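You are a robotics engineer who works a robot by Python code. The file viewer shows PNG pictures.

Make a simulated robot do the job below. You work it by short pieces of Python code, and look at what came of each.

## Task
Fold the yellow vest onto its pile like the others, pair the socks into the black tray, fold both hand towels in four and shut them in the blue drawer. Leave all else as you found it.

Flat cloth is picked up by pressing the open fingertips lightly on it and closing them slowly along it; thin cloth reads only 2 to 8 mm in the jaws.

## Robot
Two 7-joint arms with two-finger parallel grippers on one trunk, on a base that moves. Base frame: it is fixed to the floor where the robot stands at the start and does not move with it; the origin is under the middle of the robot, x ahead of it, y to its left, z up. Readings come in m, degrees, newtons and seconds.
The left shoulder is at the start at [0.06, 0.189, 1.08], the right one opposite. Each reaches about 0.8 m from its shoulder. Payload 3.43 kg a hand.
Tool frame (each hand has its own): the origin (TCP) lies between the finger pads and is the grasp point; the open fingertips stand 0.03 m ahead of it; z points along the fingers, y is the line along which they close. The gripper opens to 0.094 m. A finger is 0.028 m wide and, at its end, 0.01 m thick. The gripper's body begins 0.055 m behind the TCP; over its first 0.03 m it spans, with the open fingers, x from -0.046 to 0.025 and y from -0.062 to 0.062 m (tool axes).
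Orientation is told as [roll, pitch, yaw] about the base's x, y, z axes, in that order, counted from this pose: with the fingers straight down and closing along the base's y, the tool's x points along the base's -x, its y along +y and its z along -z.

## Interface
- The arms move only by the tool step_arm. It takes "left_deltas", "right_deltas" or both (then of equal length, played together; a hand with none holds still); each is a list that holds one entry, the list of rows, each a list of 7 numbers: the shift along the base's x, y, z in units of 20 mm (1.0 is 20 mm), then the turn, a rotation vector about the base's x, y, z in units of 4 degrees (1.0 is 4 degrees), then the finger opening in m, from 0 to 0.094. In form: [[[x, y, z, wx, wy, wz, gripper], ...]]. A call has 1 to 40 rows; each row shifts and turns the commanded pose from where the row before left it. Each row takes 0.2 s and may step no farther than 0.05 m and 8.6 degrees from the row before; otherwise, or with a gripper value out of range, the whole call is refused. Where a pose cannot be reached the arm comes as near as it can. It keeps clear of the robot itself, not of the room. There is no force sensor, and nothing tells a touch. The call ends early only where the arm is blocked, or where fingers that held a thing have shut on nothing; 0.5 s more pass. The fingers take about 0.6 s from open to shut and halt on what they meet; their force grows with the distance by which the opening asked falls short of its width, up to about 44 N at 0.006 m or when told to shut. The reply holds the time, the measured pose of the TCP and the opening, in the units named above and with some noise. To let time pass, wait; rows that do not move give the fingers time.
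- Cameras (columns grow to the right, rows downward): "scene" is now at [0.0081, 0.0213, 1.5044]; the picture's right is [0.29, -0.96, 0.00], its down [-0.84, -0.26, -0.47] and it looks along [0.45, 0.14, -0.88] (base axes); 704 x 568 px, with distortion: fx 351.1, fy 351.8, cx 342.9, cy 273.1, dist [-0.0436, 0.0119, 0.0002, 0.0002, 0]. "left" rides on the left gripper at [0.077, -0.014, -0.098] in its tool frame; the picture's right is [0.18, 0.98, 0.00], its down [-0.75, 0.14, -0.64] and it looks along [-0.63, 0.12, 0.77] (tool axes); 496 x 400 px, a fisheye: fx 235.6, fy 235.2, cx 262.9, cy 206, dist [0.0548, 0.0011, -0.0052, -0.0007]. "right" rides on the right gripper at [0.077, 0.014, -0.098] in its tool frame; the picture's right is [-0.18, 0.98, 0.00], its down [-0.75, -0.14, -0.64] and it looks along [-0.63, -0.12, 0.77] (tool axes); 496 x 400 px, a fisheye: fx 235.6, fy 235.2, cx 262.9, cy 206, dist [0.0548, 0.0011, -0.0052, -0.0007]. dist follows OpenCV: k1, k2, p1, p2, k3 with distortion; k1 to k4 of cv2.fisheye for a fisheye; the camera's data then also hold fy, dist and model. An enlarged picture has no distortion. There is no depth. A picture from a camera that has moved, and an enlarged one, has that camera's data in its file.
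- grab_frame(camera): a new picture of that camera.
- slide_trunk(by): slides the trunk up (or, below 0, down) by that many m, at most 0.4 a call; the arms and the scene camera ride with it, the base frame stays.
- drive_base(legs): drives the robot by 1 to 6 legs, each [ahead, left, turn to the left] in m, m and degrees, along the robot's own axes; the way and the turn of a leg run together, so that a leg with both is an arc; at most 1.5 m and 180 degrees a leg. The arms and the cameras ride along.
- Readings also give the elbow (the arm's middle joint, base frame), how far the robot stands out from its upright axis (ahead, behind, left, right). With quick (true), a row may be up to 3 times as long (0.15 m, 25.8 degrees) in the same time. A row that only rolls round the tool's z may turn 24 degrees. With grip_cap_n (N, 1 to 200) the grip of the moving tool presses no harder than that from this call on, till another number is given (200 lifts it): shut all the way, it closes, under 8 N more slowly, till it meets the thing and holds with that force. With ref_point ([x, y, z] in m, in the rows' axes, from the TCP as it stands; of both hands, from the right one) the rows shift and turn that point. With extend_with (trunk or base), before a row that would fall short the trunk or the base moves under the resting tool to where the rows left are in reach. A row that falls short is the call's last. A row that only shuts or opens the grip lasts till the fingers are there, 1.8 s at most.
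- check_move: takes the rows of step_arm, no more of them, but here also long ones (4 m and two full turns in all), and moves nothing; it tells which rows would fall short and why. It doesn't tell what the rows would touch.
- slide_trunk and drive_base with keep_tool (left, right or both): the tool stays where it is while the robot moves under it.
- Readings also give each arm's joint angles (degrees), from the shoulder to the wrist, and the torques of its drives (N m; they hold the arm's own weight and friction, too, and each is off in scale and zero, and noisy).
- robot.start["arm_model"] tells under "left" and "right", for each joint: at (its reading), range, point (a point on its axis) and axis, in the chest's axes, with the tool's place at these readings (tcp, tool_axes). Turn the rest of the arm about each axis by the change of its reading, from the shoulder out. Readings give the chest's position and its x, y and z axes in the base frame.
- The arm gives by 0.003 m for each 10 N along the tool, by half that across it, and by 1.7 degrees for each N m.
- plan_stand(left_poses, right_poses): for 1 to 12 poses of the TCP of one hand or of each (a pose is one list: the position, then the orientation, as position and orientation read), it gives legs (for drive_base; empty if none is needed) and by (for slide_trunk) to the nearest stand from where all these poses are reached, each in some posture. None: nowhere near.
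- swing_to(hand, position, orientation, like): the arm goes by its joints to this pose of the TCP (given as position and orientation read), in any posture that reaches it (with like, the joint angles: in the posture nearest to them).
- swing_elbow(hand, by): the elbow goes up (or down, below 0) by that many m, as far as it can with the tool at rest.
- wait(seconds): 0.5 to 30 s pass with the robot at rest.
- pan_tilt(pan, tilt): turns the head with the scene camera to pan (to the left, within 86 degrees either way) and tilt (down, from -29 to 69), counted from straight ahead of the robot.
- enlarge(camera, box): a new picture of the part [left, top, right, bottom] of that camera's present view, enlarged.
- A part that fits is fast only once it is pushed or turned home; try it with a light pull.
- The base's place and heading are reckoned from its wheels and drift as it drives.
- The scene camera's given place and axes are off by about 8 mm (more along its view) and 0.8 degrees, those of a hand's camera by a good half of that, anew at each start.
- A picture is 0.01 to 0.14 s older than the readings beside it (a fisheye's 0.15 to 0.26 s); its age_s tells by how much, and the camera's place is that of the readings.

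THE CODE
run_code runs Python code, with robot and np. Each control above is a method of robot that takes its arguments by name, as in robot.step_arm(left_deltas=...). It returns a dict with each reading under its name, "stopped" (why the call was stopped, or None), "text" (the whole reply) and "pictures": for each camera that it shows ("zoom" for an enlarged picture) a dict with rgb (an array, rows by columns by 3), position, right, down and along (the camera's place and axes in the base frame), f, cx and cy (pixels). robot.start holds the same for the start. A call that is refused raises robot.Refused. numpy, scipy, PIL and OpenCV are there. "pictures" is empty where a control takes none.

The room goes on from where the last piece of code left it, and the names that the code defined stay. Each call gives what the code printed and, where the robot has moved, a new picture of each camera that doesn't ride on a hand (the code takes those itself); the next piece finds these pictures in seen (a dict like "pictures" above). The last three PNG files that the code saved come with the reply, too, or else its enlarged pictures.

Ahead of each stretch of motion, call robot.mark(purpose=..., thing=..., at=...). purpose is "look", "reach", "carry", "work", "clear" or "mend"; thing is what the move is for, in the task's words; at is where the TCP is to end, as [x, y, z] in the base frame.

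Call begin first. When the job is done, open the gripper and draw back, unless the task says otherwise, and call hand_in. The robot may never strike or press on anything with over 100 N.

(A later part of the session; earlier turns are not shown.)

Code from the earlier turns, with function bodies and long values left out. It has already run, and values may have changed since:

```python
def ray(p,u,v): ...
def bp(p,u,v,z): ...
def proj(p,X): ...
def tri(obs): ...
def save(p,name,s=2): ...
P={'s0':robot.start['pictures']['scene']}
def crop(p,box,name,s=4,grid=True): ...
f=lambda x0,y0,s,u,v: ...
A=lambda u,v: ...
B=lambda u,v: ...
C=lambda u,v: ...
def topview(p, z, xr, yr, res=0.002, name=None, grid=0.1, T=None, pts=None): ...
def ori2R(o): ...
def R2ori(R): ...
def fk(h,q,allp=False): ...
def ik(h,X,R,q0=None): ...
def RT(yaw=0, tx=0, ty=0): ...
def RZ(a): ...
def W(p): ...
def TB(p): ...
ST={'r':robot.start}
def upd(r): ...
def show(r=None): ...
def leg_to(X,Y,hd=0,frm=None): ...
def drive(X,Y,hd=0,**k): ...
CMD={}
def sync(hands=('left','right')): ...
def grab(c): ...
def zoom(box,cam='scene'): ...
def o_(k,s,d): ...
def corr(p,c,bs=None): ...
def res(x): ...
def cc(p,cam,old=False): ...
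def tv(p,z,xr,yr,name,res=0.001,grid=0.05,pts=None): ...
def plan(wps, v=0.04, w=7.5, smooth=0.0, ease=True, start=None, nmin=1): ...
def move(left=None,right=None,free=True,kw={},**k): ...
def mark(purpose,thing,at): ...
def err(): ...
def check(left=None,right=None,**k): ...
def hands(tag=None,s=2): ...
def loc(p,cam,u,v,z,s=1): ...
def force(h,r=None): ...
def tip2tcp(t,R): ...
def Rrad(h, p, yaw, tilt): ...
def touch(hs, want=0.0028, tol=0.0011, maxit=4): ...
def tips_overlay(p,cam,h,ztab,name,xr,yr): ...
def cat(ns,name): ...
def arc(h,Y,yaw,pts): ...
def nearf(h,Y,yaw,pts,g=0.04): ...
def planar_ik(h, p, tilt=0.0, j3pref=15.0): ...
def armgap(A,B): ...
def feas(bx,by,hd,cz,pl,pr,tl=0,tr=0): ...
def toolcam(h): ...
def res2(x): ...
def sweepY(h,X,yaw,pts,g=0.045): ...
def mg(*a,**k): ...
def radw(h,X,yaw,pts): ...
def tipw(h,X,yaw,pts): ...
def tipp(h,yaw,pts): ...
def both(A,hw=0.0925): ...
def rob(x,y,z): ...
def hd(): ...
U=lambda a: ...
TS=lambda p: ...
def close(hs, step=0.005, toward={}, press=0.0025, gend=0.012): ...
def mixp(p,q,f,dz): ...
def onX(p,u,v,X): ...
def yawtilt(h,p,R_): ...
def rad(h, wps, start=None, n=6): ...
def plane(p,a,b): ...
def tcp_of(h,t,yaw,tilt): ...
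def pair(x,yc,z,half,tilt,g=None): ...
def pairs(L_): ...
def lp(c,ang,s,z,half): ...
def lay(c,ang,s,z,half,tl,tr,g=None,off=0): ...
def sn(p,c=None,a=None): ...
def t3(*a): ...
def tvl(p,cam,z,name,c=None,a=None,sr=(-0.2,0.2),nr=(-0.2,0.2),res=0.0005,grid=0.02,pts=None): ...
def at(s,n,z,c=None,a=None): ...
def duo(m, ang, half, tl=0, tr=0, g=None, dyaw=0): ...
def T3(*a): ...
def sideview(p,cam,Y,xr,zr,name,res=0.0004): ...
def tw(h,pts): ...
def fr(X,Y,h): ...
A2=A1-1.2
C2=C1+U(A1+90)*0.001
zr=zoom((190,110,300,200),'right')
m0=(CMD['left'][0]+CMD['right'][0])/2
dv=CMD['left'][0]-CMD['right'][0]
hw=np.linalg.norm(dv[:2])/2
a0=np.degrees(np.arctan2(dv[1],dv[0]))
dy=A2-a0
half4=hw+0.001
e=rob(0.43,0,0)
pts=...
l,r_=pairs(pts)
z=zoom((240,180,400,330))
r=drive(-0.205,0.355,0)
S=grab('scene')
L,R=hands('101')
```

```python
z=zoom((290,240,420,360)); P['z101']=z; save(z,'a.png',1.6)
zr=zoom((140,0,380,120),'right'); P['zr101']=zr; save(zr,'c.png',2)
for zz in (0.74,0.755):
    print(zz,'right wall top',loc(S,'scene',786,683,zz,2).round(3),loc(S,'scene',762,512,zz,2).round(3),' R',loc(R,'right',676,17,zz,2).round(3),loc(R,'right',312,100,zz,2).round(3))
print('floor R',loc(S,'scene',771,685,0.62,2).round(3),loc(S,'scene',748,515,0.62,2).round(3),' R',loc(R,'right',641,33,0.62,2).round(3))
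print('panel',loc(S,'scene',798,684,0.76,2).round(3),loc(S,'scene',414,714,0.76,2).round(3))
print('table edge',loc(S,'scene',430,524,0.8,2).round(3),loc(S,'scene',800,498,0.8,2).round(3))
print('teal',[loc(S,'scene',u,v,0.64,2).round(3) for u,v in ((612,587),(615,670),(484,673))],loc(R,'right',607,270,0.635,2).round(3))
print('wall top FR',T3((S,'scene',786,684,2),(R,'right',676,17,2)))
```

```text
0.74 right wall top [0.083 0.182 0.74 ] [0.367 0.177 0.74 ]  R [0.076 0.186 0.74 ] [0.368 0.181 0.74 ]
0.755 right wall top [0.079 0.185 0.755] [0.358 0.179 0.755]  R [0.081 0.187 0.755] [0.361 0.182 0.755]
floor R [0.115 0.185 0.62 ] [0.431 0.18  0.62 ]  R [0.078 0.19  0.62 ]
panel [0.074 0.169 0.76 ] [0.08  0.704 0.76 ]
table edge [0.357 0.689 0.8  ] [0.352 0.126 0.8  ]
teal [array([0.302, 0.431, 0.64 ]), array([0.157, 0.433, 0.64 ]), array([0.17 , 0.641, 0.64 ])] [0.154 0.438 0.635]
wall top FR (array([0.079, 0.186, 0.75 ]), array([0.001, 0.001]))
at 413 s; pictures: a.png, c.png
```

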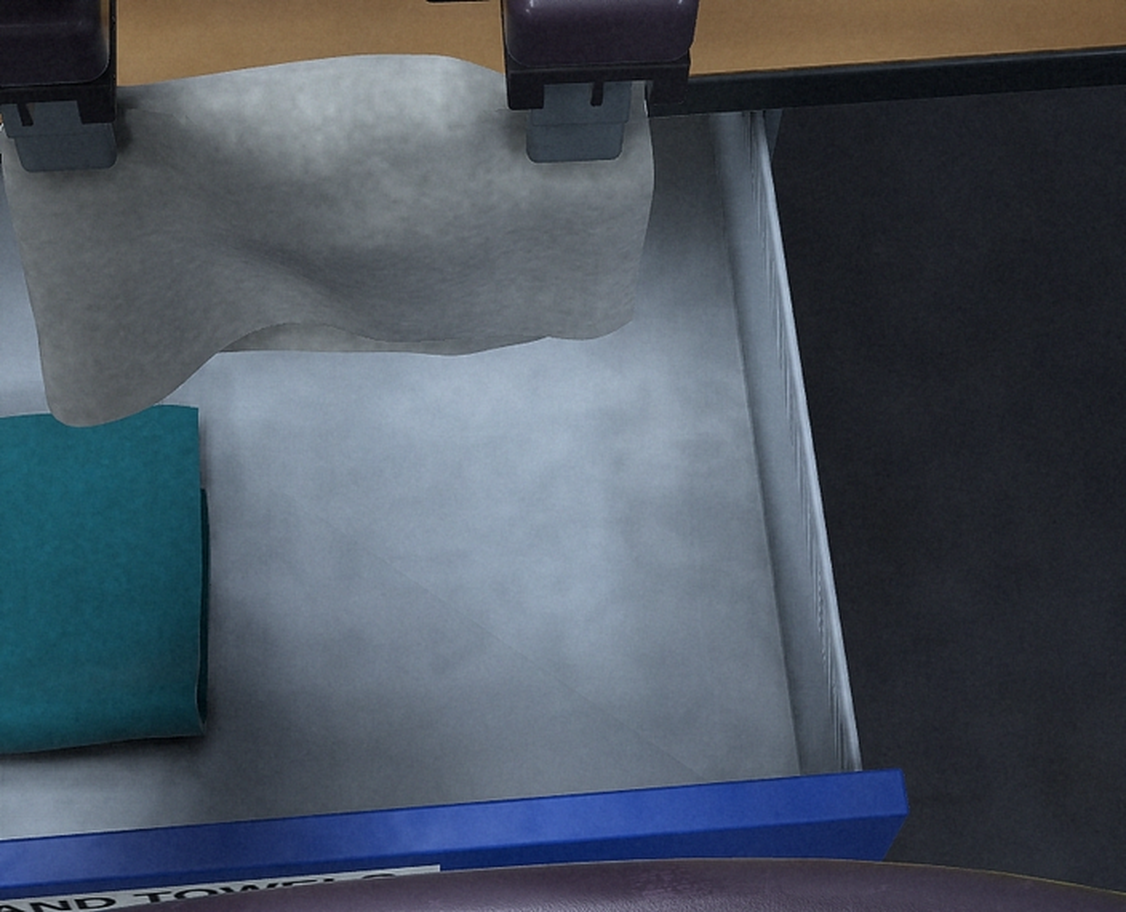

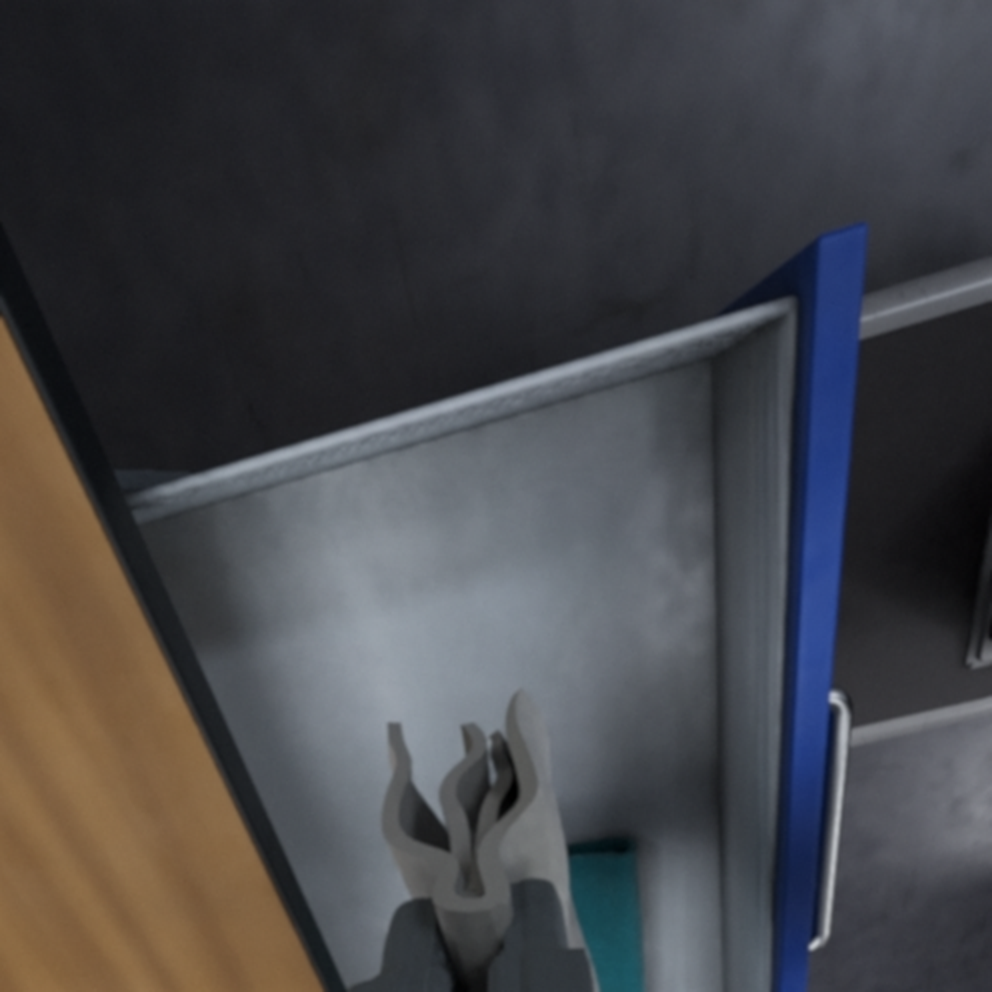

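```python
Y3=0.313; dy=-2; half4=0.0778
mark('carry','white hand towel into the blue drawer',[0.176,Y3,0.688])
upd(robot.slide_trunk(by=-0.13)); sync()
pts=[duo([0.275,Y3+0.008,0.835],90,half4,14,14,dyaw=dy),duo([0.319,Y3,0.782],90,half4,25,25,dyaw=dy),duo([0.321,Y3,0.745],90,half4,26,26,dyaw=dy),duo([0.294,Y3,0.718],90,half4,26,26,dyaw=dy),duo([0.224,Y3,0.704],90,half4,22,22,dyaw=dy),duo([0.197,Y3,0.687],90,half4,18,18,dyaw=dy),duo([0.183,Y3,0.659],90,half4,14,14,dyaw=dy)]
l,r_=pairs(pts); r=check(left=l,right=r_,v=0.022)
if 'every row' in r['text']:
    move(left=l,right=r_,v=0.022,smooth=0.3); print(err())
show()
S=grab('scene'); P['s102']=S; z=zoom((220,220,460,380)); save(z,'a.png',1.6); L,R=hands('102')
```

```text
18 rows: every row is in reach
{'left': array([ 0. , -0.9, -0.4]), 'right': array([-0.5, -1.3,  0.3])}
t 419.1 stopped None | base [-0.2079  0.3625] -0.3 chest z 1.1688 out [0.43, 0.26, 0.28, 0.27]
  left [0.1765 0.3931 0.6862] [-13.1   5.7  87.4] w 0.0087 q [-25.5, 71.6, 28.1, 85.9, 0.0, -19.9, 113.8] tq [0.71, -13.55, -6.58, -0.23, -0.01, -0.05, 0.04]
  right [0.1754 0.2325 0.6899] [-13.9  -3.3  88.3] w 0.0114 q [-10.6, 64.0, 41.8, 82.9, -0.5, -23.1, -77.0] tq [-0.36, -17.03, -6.09, -0.26, 0.15, -0.17, 0.1]
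at 419 s; pictures: scene, a.png, b.png, c.png
```

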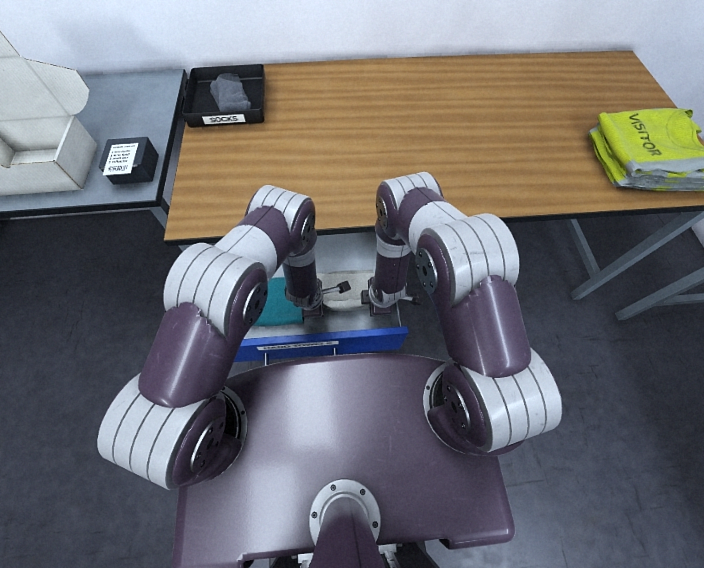

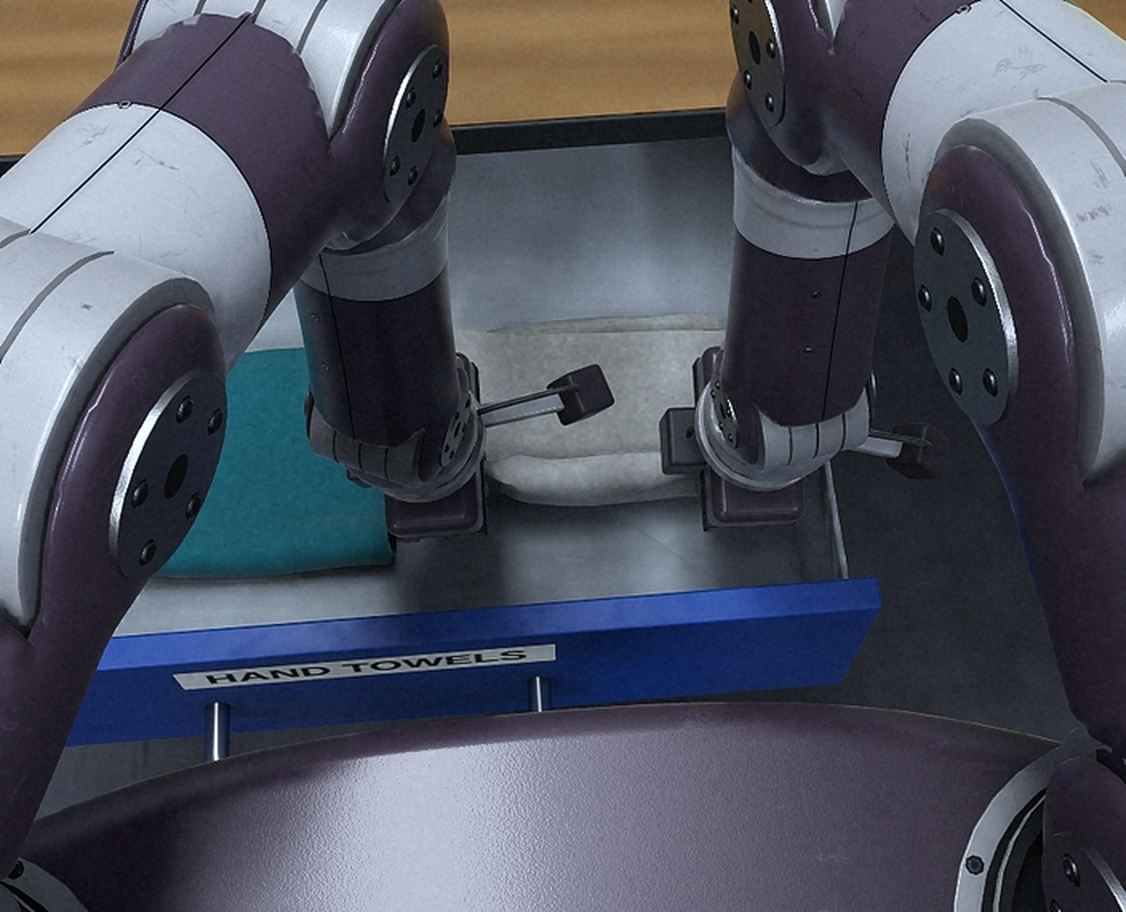

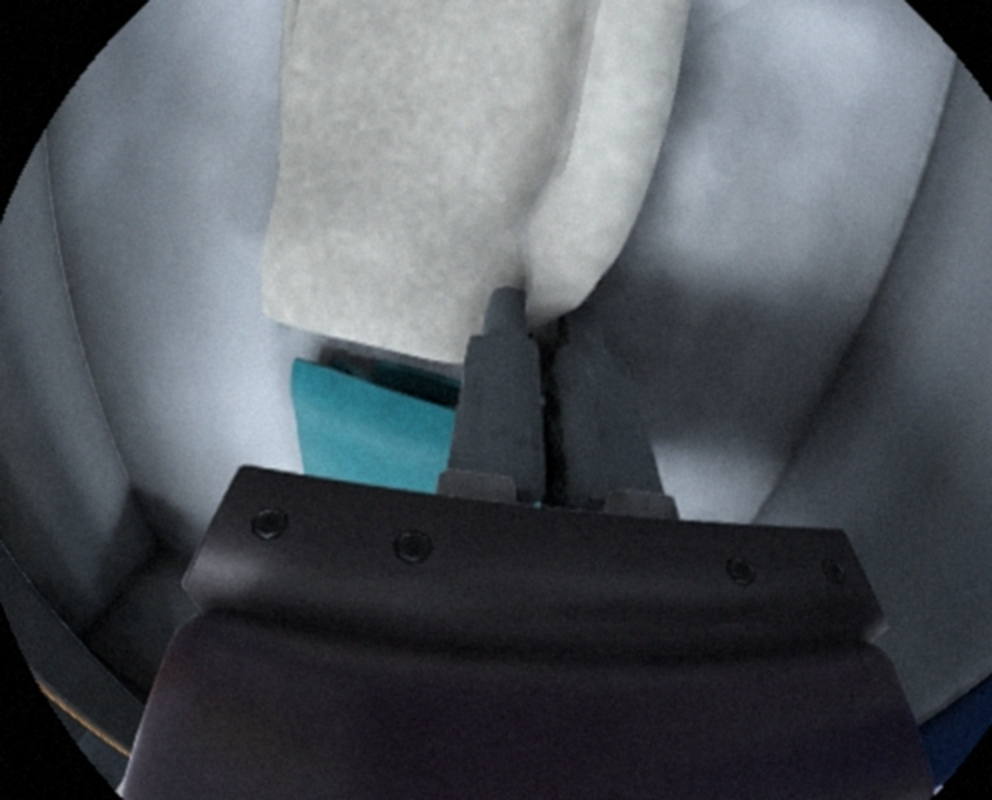

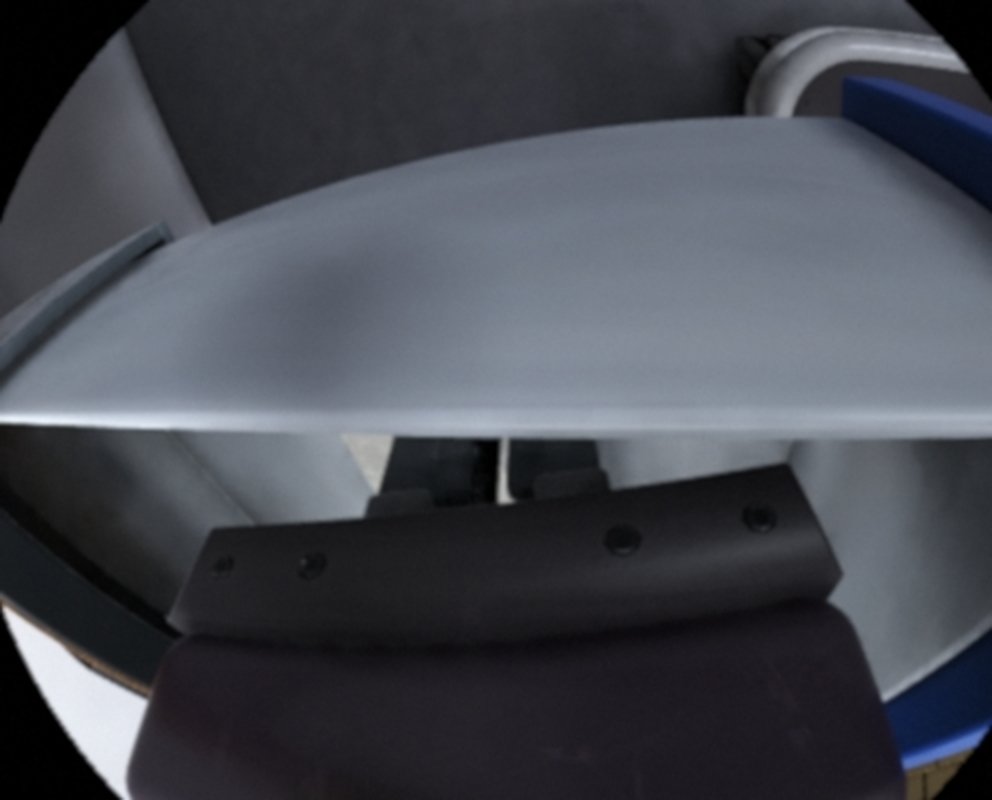

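```python
mark('clear','white hand towel',[0.16,Y3,0.93])
move(left=[(None,None,0.034)],right=[(None,None,0.034)],free=False,nmin=3)
def own(h,t,yaw,tilt,g): return (tcp_of(h,t,yaw,tilt),yaw,tilt,g)
lw=rad('left',[own('left',[0.178,Y3+half4,0.70],88,12,0.04),own('left',[0.172,Y3+half4+0.015,0.80],89,9,0.04),own('left',[0.14,0.50,0.875],90,10,0.04)])
rw=rad('right',[own('right',[0.178,Y3-half4,0.703],88,12,0.04),own('right',[0.172,Y3-half4-0.005,0.803],89,8,0.05),own('right',[0.14,0.15,0.91],90,4,0.05)])
r=check(left=lw,right=rw,v=0.04)
if 'every row' in r['text']:
    move(left=lw,right=rw,v=0.04,smooth=0.3,free=False); show()
S=grab('scene'); P['s103']=S; z=zoom((225,240,425,370)); P['z103']=z; save(z,'a.png',1.8); L,R=hands('103')
```

```text
9 rows: every row is in reach
t 427.5 stopped None | base [-0.2079  0.3625] -0.3 chest z 1.1709 out [0.39, 0.26, 0.26, 0.31]
  left [0.135 0.501 0.903] [-9.7  1.9 89.9] w 0.0399 q [-9.4, 26.2, 28.6, 125.6, -1.5, -10.4, 101.1] tq [-0.05, -10.33, -7.54, -1.19, -0.03, -0.15, 0.09]
  right [0.1382 0.1498 0.9396] [-4.   0.2 89.7] w 0.051 q [4.3, 13.2, 36.9, 117.0, 0.4, 8.8, -94.5] tq [-0.86, -13.4, -8.15, -1.41, 0.15, 0.06, 0.01]
at 427 s; pictures: scene, a.png, b.png, c.png
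```

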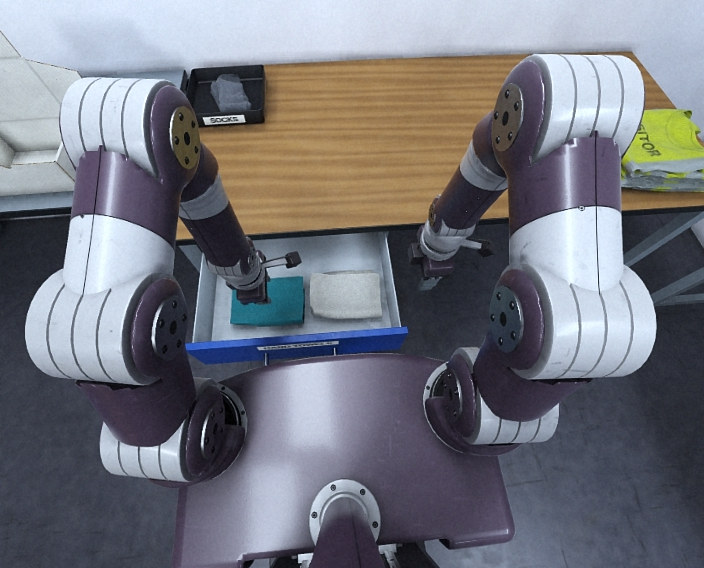

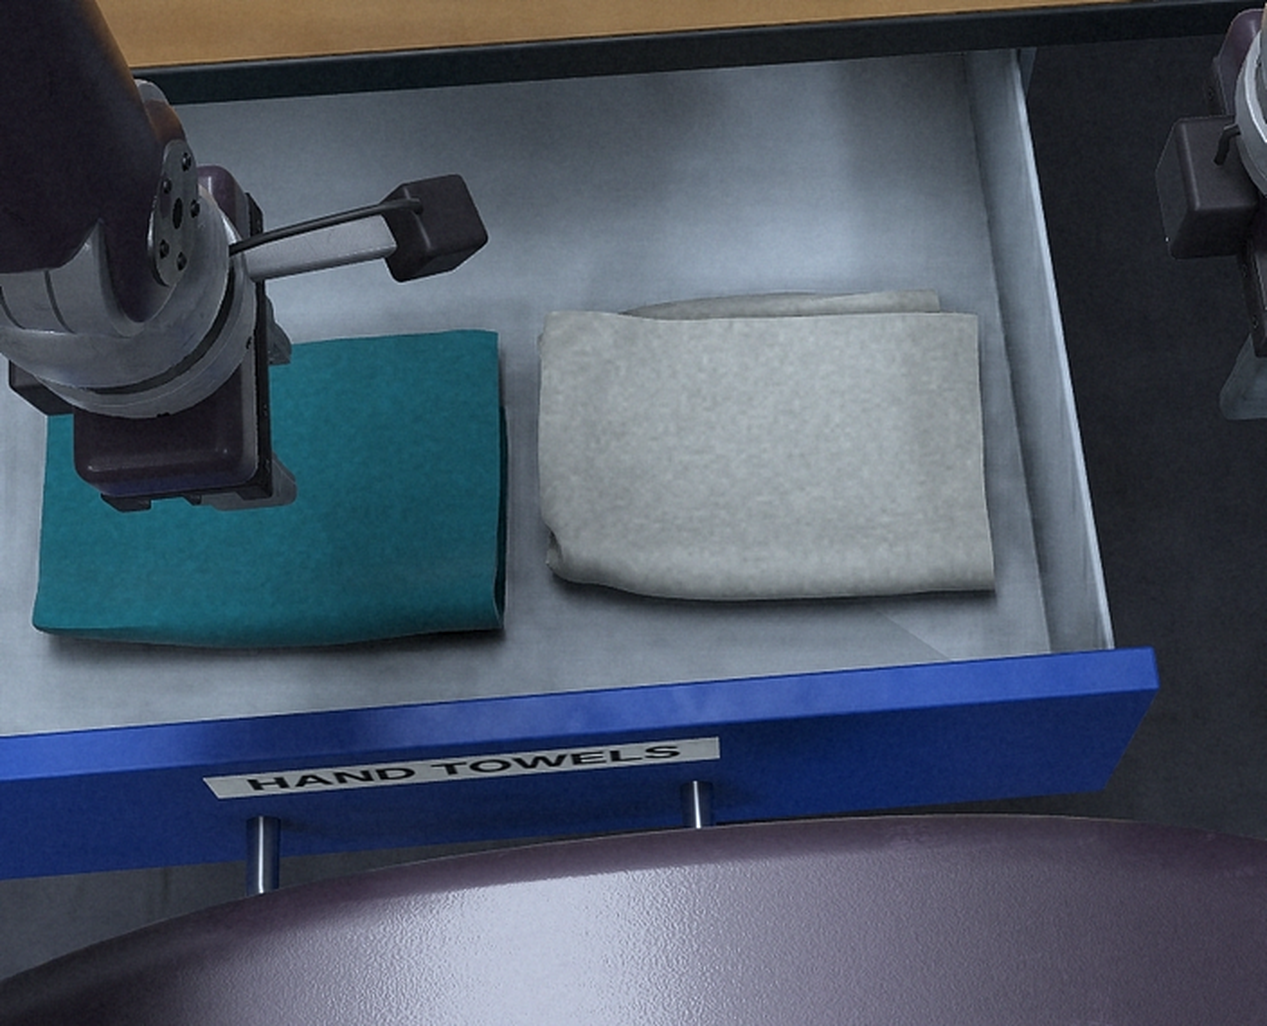

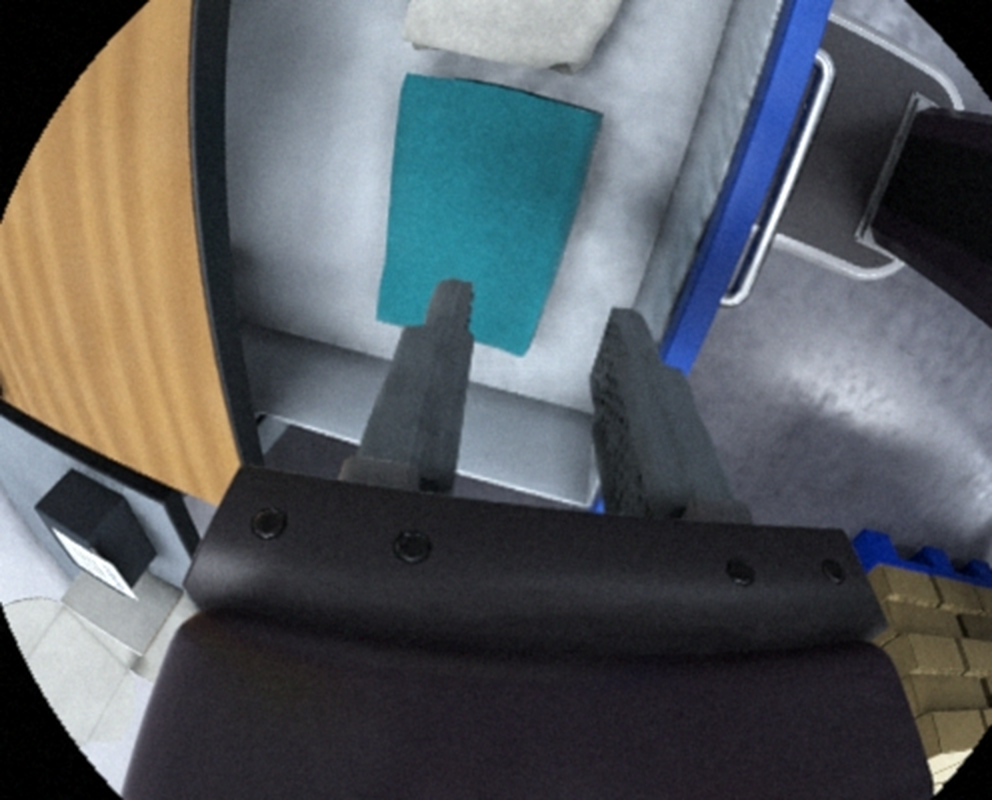

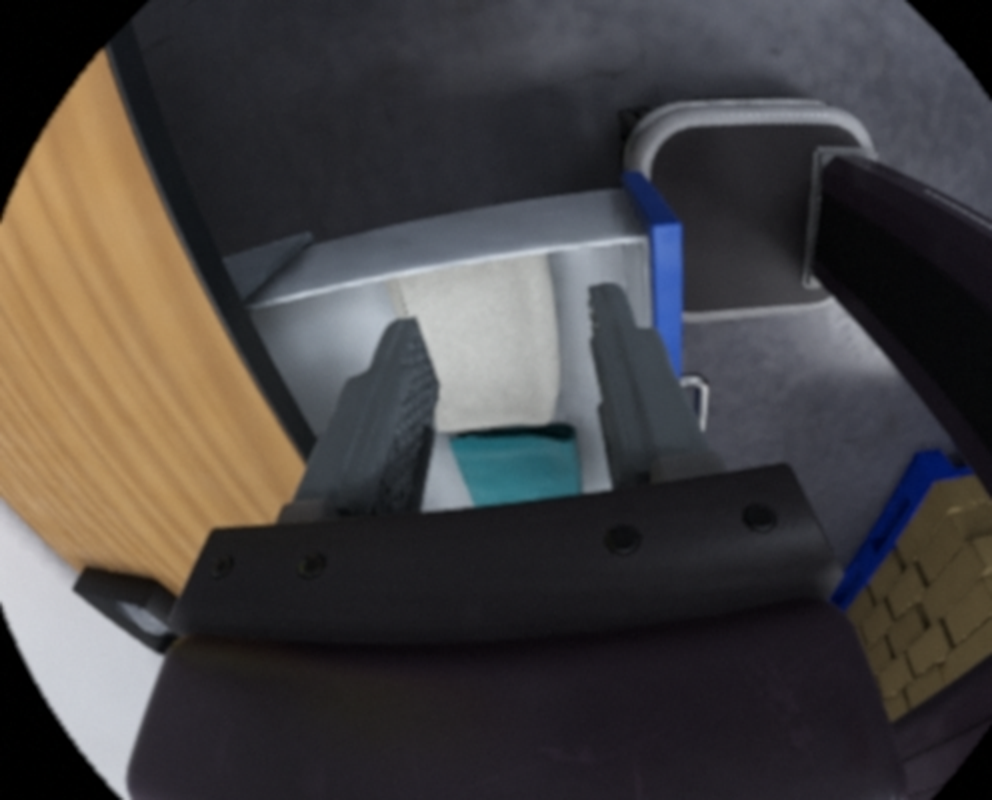

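```python
print('white',[loc(z,'scene',u,v,0.642,1.8).round(3) for u,v in ((548,312),(976,314),(994,590),(550,572),(935,290))])
print('white corner z',T3((z,'scene',548,312,1.8),(L,'left',405,38,2)),'teal corner z',T3((z,'scene',497,331,1.8),(L,'left',405,73,2)),T3((z,'scene',497,600,1.8),(L,'left',602,112,2)))
mark('reach','blue drawer handle',[0.005,0.44,0.682])
r=drive(-0.333,0.245,0); print(r['stopped']); show()
S=grab('scene'); P['s104']=S; save(S,'a.png',2); L,R=hands('104')
```

```text
white [array([0.307, 0.403, 0.642]), array([0.287, 0.197, 0.642]), array([0.146, 0.208, 0.642]), array([0.173, 0.41 , 0.642]), array([0.302, 0.215, 0.642])]
white corner z (array([0.28 , 0.409, 0.679]), array([0.01, 0.01])) teal corner z (array([0.261, 0.431, 0.707]), array([0.008, 0.008])) (array([0.138, 0.435, 0.704]), array([0.006, 0.006]))
None
t 429.4 stopped None | base [-0.3402  0.2378] 0.0 chest z 1.1708 out [0.39, 0.25, 0.27, 0.31]
  left [0.0077 0.382  0.9045] [-9.8  1.7 90.2] w 0.0399 q [-9.5, 26.1, 28.5, 125.7, -0.7, -10.3, 100.5] tq [0.71, -9.3, -7.26, -1.32, 0.01, -0.07, 0.04]
  right [0.0119 0.0308 0.9397] [-4.   0.3 90. ] w 0.051 q [4.2, 13.1, 36.9, 117.1, -0.1, 8.8, -94.0] tq [-0.8, -11.85, -7.82, -2.09, 0.04, 0.06, 0.07]
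at 429 s; pictures: scene, a.png, b.png, c.png
```

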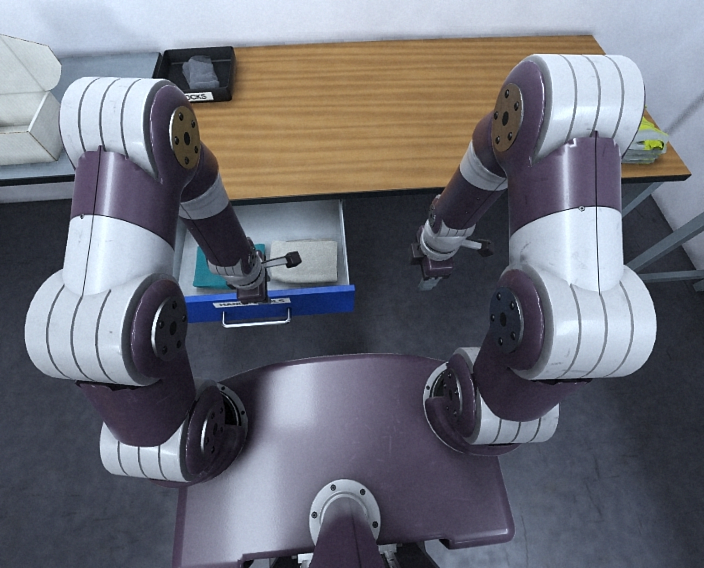

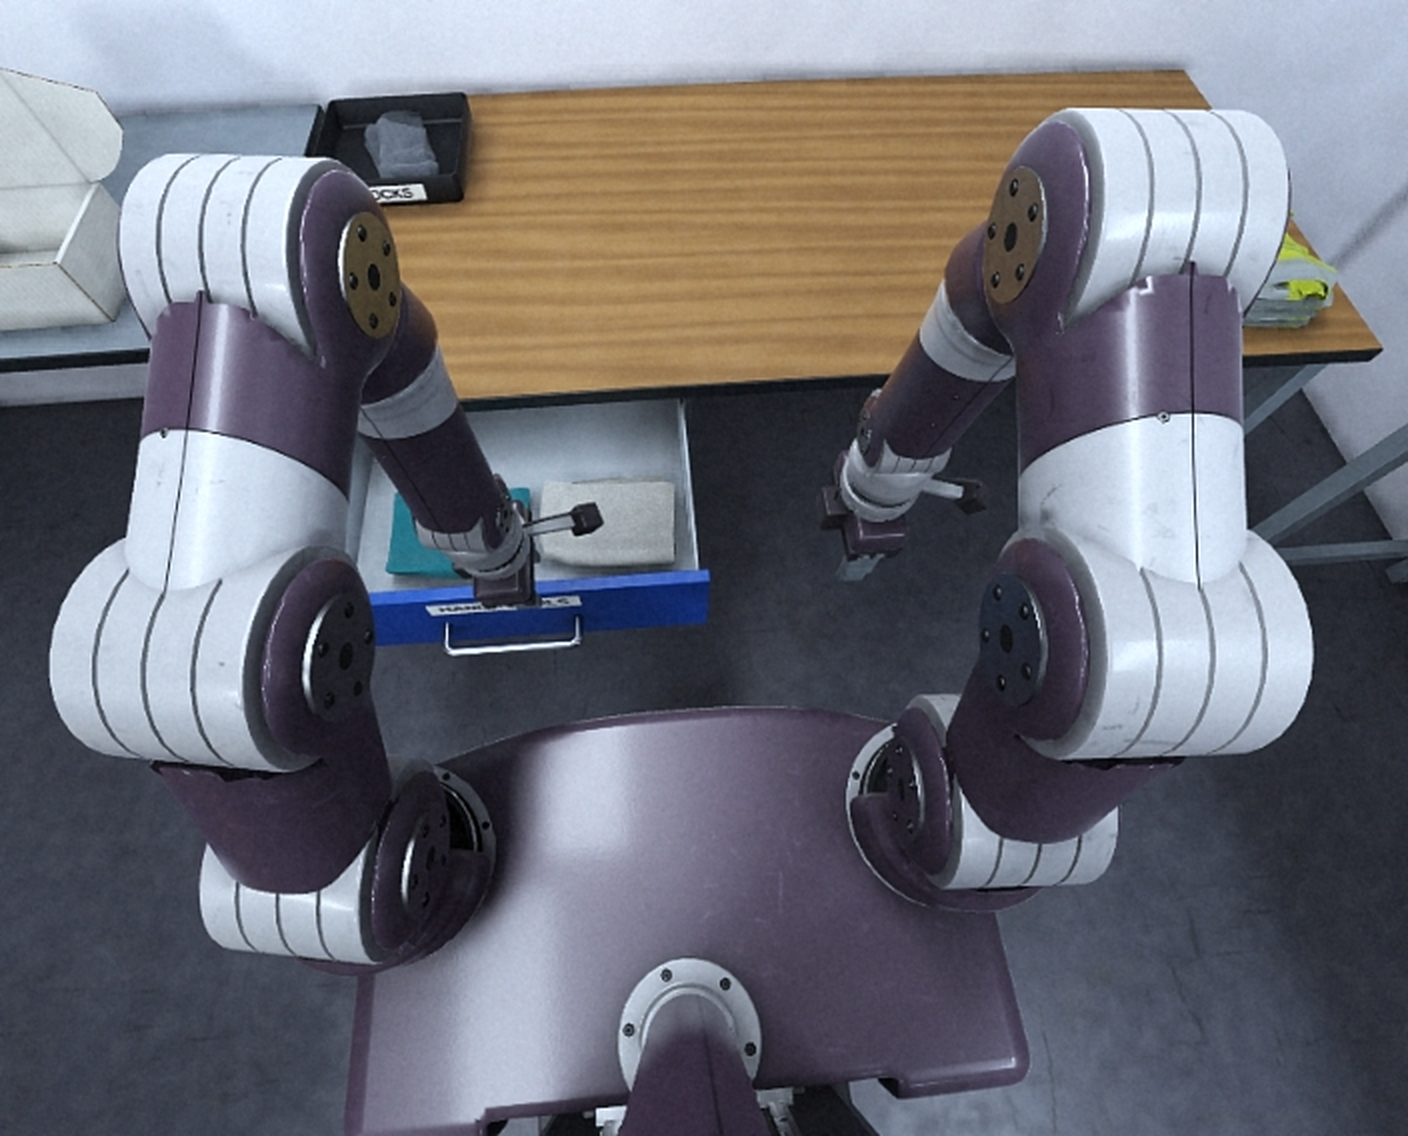

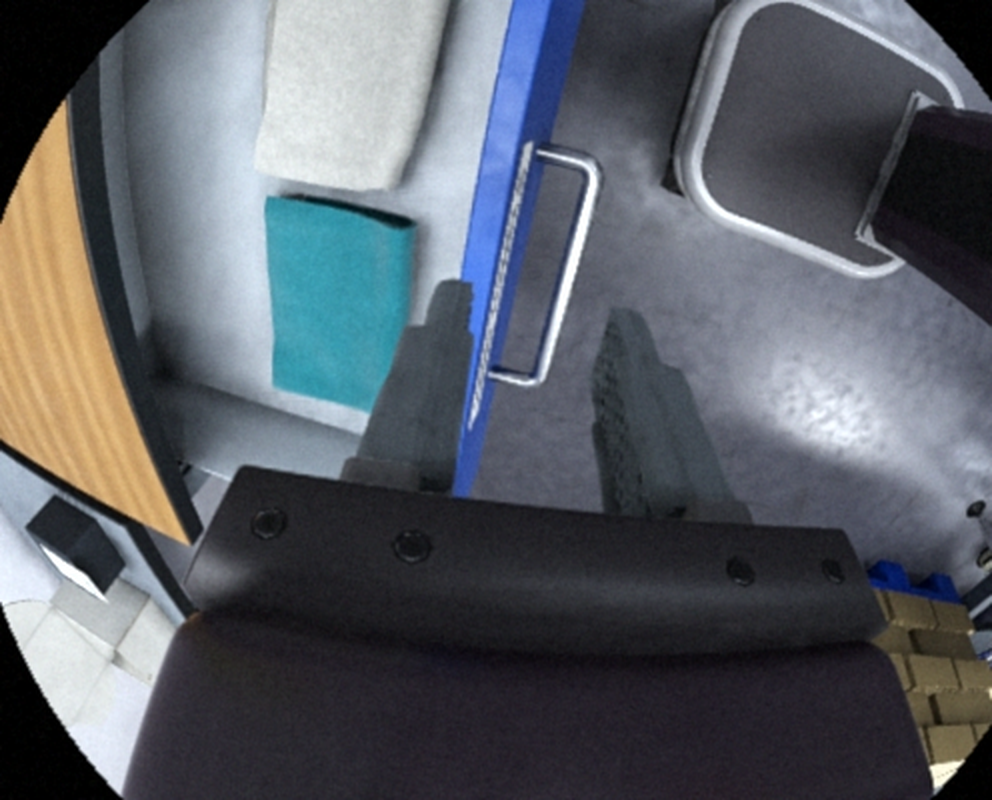

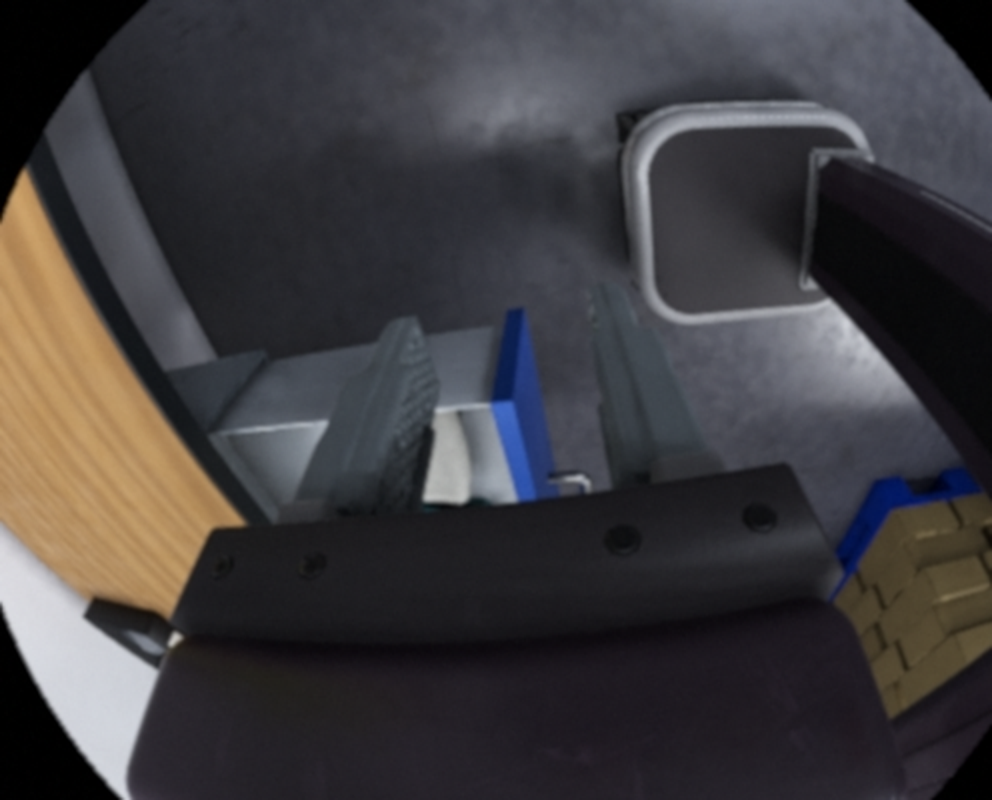

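```python
print('right bend',T3((S,'scene',578,643,2),(R,'right',584,478,2)),T3((S,'scene',578,643,2),(L,'left',592,167,2)),T3((R,'right',584,478,2),(L,'left',592,167,2)))
print('left bend',T3((S,'scene',448,653,2),(L,'left',540,379,2)))
for zz in (0.675,0.685): print(zz,loc(S,'scene',513,649,zz,2).round(3),loc(L,'left',565,280,zz,2).round(3),loc(S,'scene',578,643,zz,2).round(3),loc(S,'scene',448,653,zz,2).round(3))
print('table edge',loc(S,'scene',560,394,0.8,2).round(3),loc(S,'scene',860,377,0.8,2).round(3),'panel',loc(S,'scene',709,570,0.76,2).round(3))
print('old',[ (k,P[k]['position'].round(3)) for k in ('s41','l41','l42')])
save(P['l42'],'b.png',2); save(P['l41'],'c.png',2)
```

```text
right bend (array([0.019, 0.352, 0.68 ]), array([0.001, 0.001])) (array([0.008, 0.352, 0.709]), array([0.004, 0.004])) (array([0.014, 0.36 , 0.675]), array([0.006, 0.006]))
left bend (array([0.006, 0.519, 0.706]), array([0.003, 0.003]))
0.675 [0.018 0.442 0.675] [0.005 0.445 0.675] [0.02  0.353 0.675] [0.02  0.531 0.675]
0.685 [0.015 0.44  0.685] [0.005 0.441 0.685] [0.016 0.351 0.685] [0.016 0.528 0.685]
table edge [0.353 0.357 0.8  ] [ 0.349 -0.082  0.8  ] panel [0.075 0.168 0.76 ]
old [('s41', array([-0.203,  0.337,  1.59 ])), ('l41', array([0.231, 0.378, 0.936])), ('l42', array([0.293, 0.251, 0.784]))]
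at 429 s; pictures: b.png, c.png
```

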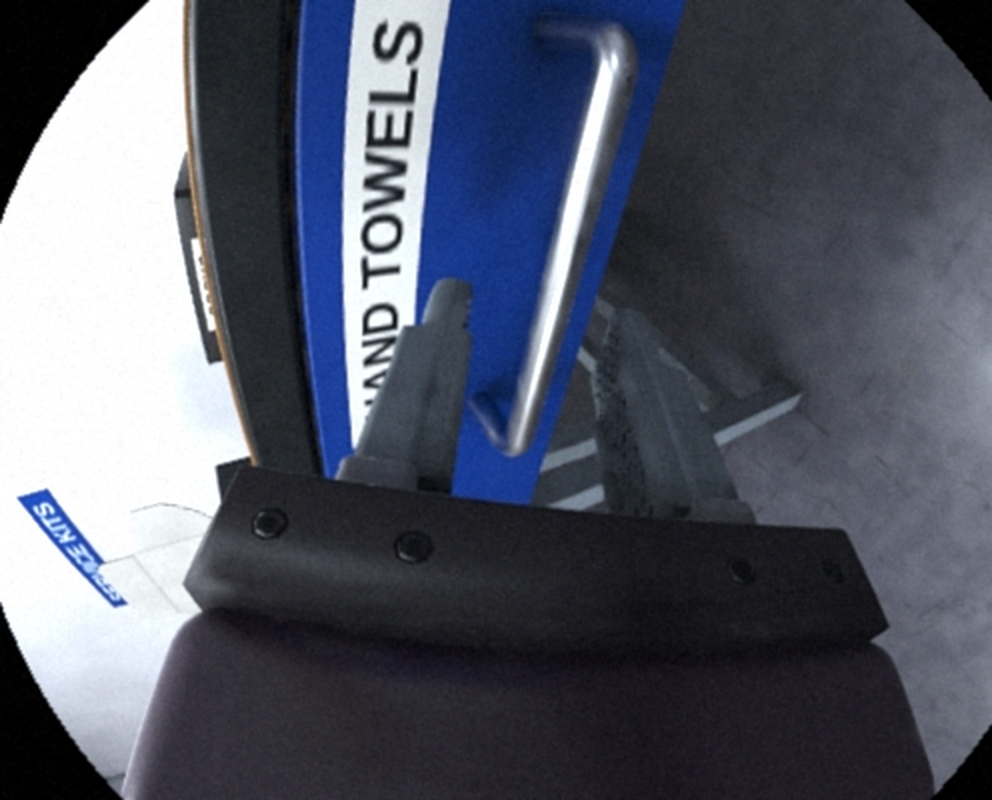

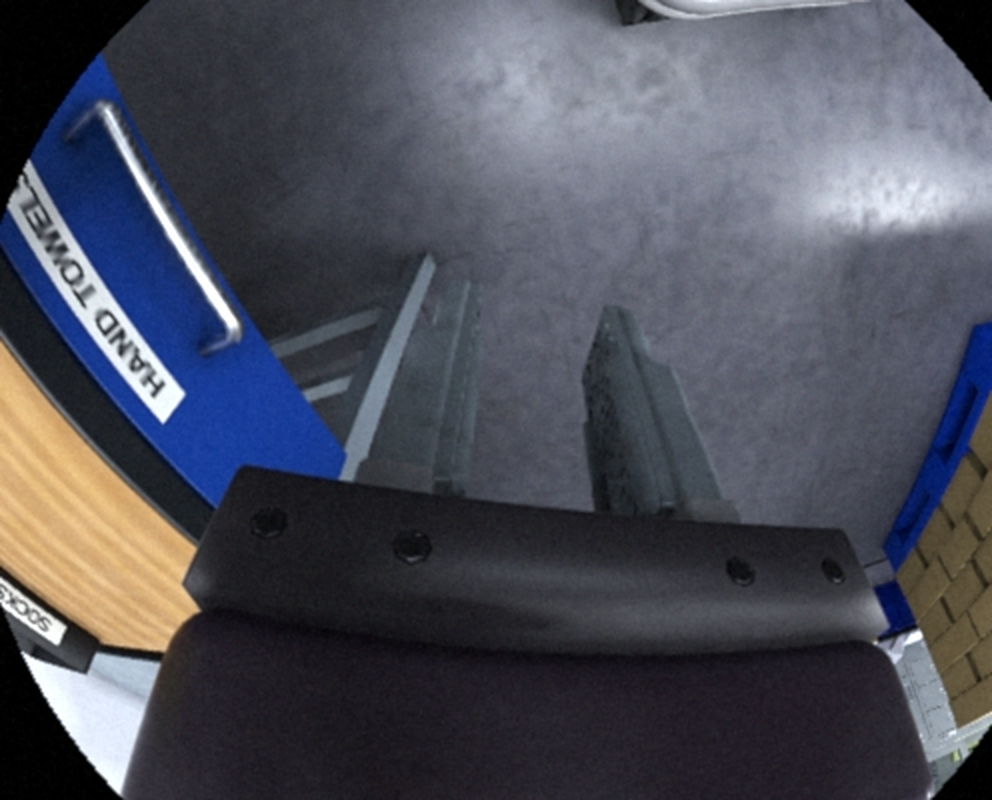

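```python
G=np.array([0.002,0.434,0.680]); Rg=Rrad('left',G,90,58); pre=G-0.04*Rg[:,2]
lw=rad('left',[([-0.012,0.412,0.80],90,22,0.04),([-0.03,0.432,0.735],90,46,0.04),(pre,90,58,0.04)])
r=check(left=lw+rad('left',[(G,90,58,0.04),(G+[0.3,0,0],90,58,0.04)],start=(pre,90,58,0.04)),v=0.035)
if 'every row' in r['text']:
    move(left=lw,v=0.035,smooth=0.4); show()
L=grab('left'); P['l105']=L; save(L,'b.png',2)
```

```text
20 rows: every row is in reach
t 431.8 stopped None | base [-0.3401  0.238 ] 0.0 chest z 1.1707 out [0.39, 0.25, 0.27, 0.31]
  left [-0.031   0.4335  0.7005] [-58.2  -1.4  90.6] w 0.0399 q [-0.9, 83.7, 61.9, 74.7, 1.9, -98.5, 89.8] tq [0.09, -8.78, -0.78, 2.07, 0.11, -0.89, 0.11]
  right [0.0132 0.032  0.9398] [-3.9  0.3 90. ] w 0.051 q [4.2, 13.2, 36.9, 117.1, -0.2, 8.9, -93.9] tq [-0.31, -11.98, -7.67, -2.26, 0.04, 0.01, 0.15]
at 432 s; pictures: scene, b.png
```

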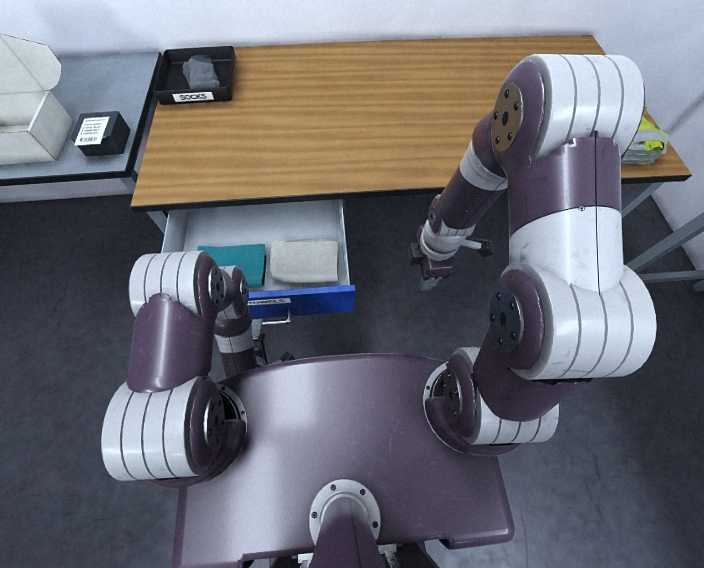

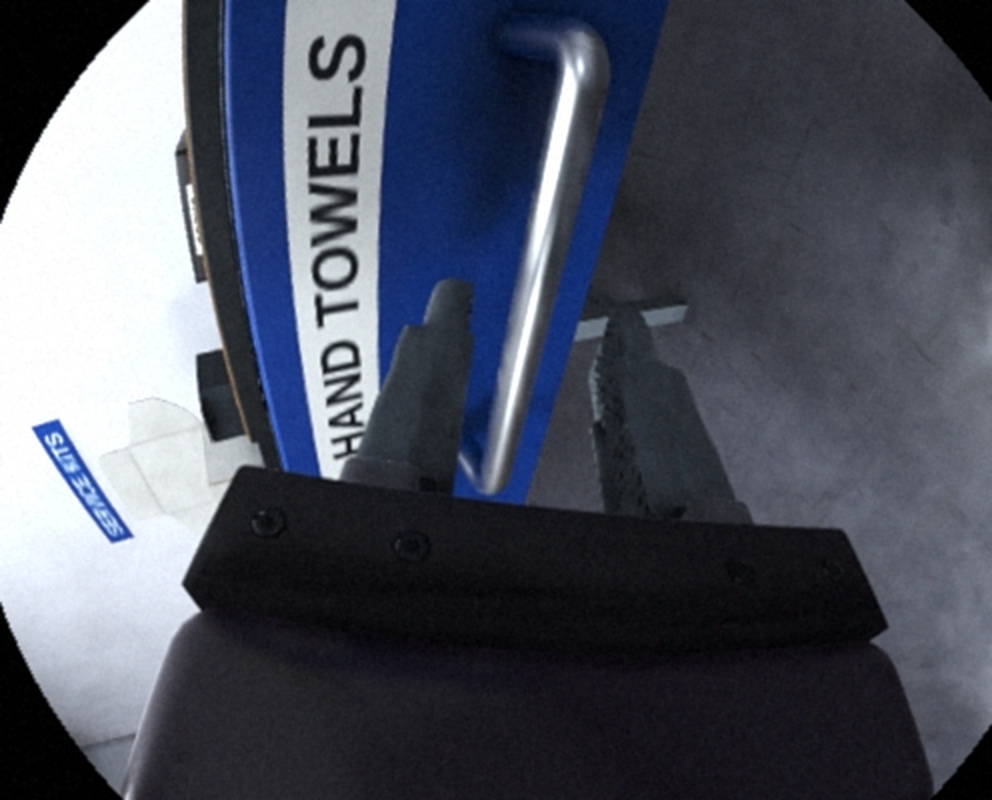

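```python
b1,_=T3((P['l104'],'left',592,167,2),(L,'left',586,45,2)); b2,_=T3((P['l104'],'left',540,379,2),(L,'left',490,486,2)); print(b1,b2)
bar=(b1+b2)/2; d=bar-CMD['left'][0]; print('bar in tool',(CMD['left'][1].T@d).round(4))
# old view at the shut drawer, for the stroke
o1,_=T3((P['l41'],'left',103,106,2),(P['l42'],'left',616,40,2)); o2,_=T3((P['l41'],'left',238,331,2),(P['l42'],'left',512,449,2)); print('shut, old odometry',o1,o2)
```

```text
[0.007 0.357 0.681] [0.005 0.53  0.682]
bar in tool [-0.0095 -0.0033  0.0428]
shut, old odometry [0.299 0.343 0.669] [0.293 0.522 0.677]
at 432 s; pictures: none, as the robot has not moved
```

```python
G=np.array([-0.003,0.434,0.6855])
move(left=rad('left',[(G,90,58,0.04)]),v=0.022,free=False)
move(left=[(None,None,0.0)],free=False); print('grip',ST['r']['left_width'],err()['left'])
if 0.008<ST['r']['left_width']<0.02:
    mark('work','blue drawer: push shut',G+[0.305,0,0])
    move(left=rad('left',[(G+[0.29,-0.002,-0.002],90,58,0.0)]),v=0.024,free=False); show(); print(err()['left'])
L=grab('left'); P['l106']=L; save(L,'b.png',2); R=grab('right'); P['r106']=R; save(R,'c.png',2)
```

```text
grip 0.0138 [ 0.6  0.7 -0.1]
t 436.4 stopped None | base [-0.3401  0.238 ] 0.0 chest z 1.1708 out [0.66, 0.25, 0.27, 0.31]
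  left [0.2869 0.4315 0.6822] [-57.8  -0.4  90.2] w 0.0138 q [-0.1, 97.0, 23.4, 42.9, 0.5, -41.2, 89.3] tq [2.01, -17.37, -10.65, -5.13, 0.43, -1.45, 0.01]
  right [0.0136 0.0318 0.9396] [-3.9  0.3 90. ] w 0.051 q [4.2, 13.0, 36.9, 117.2, -0.2, 8.8, -93.9] tq [0.27, -13.34, -7.84, -1.67, 0.08, -0.11, 0.08]
[-0.1 -0.5 -1.3]
at 436 s; pictures: scene, b.png, c.png
```

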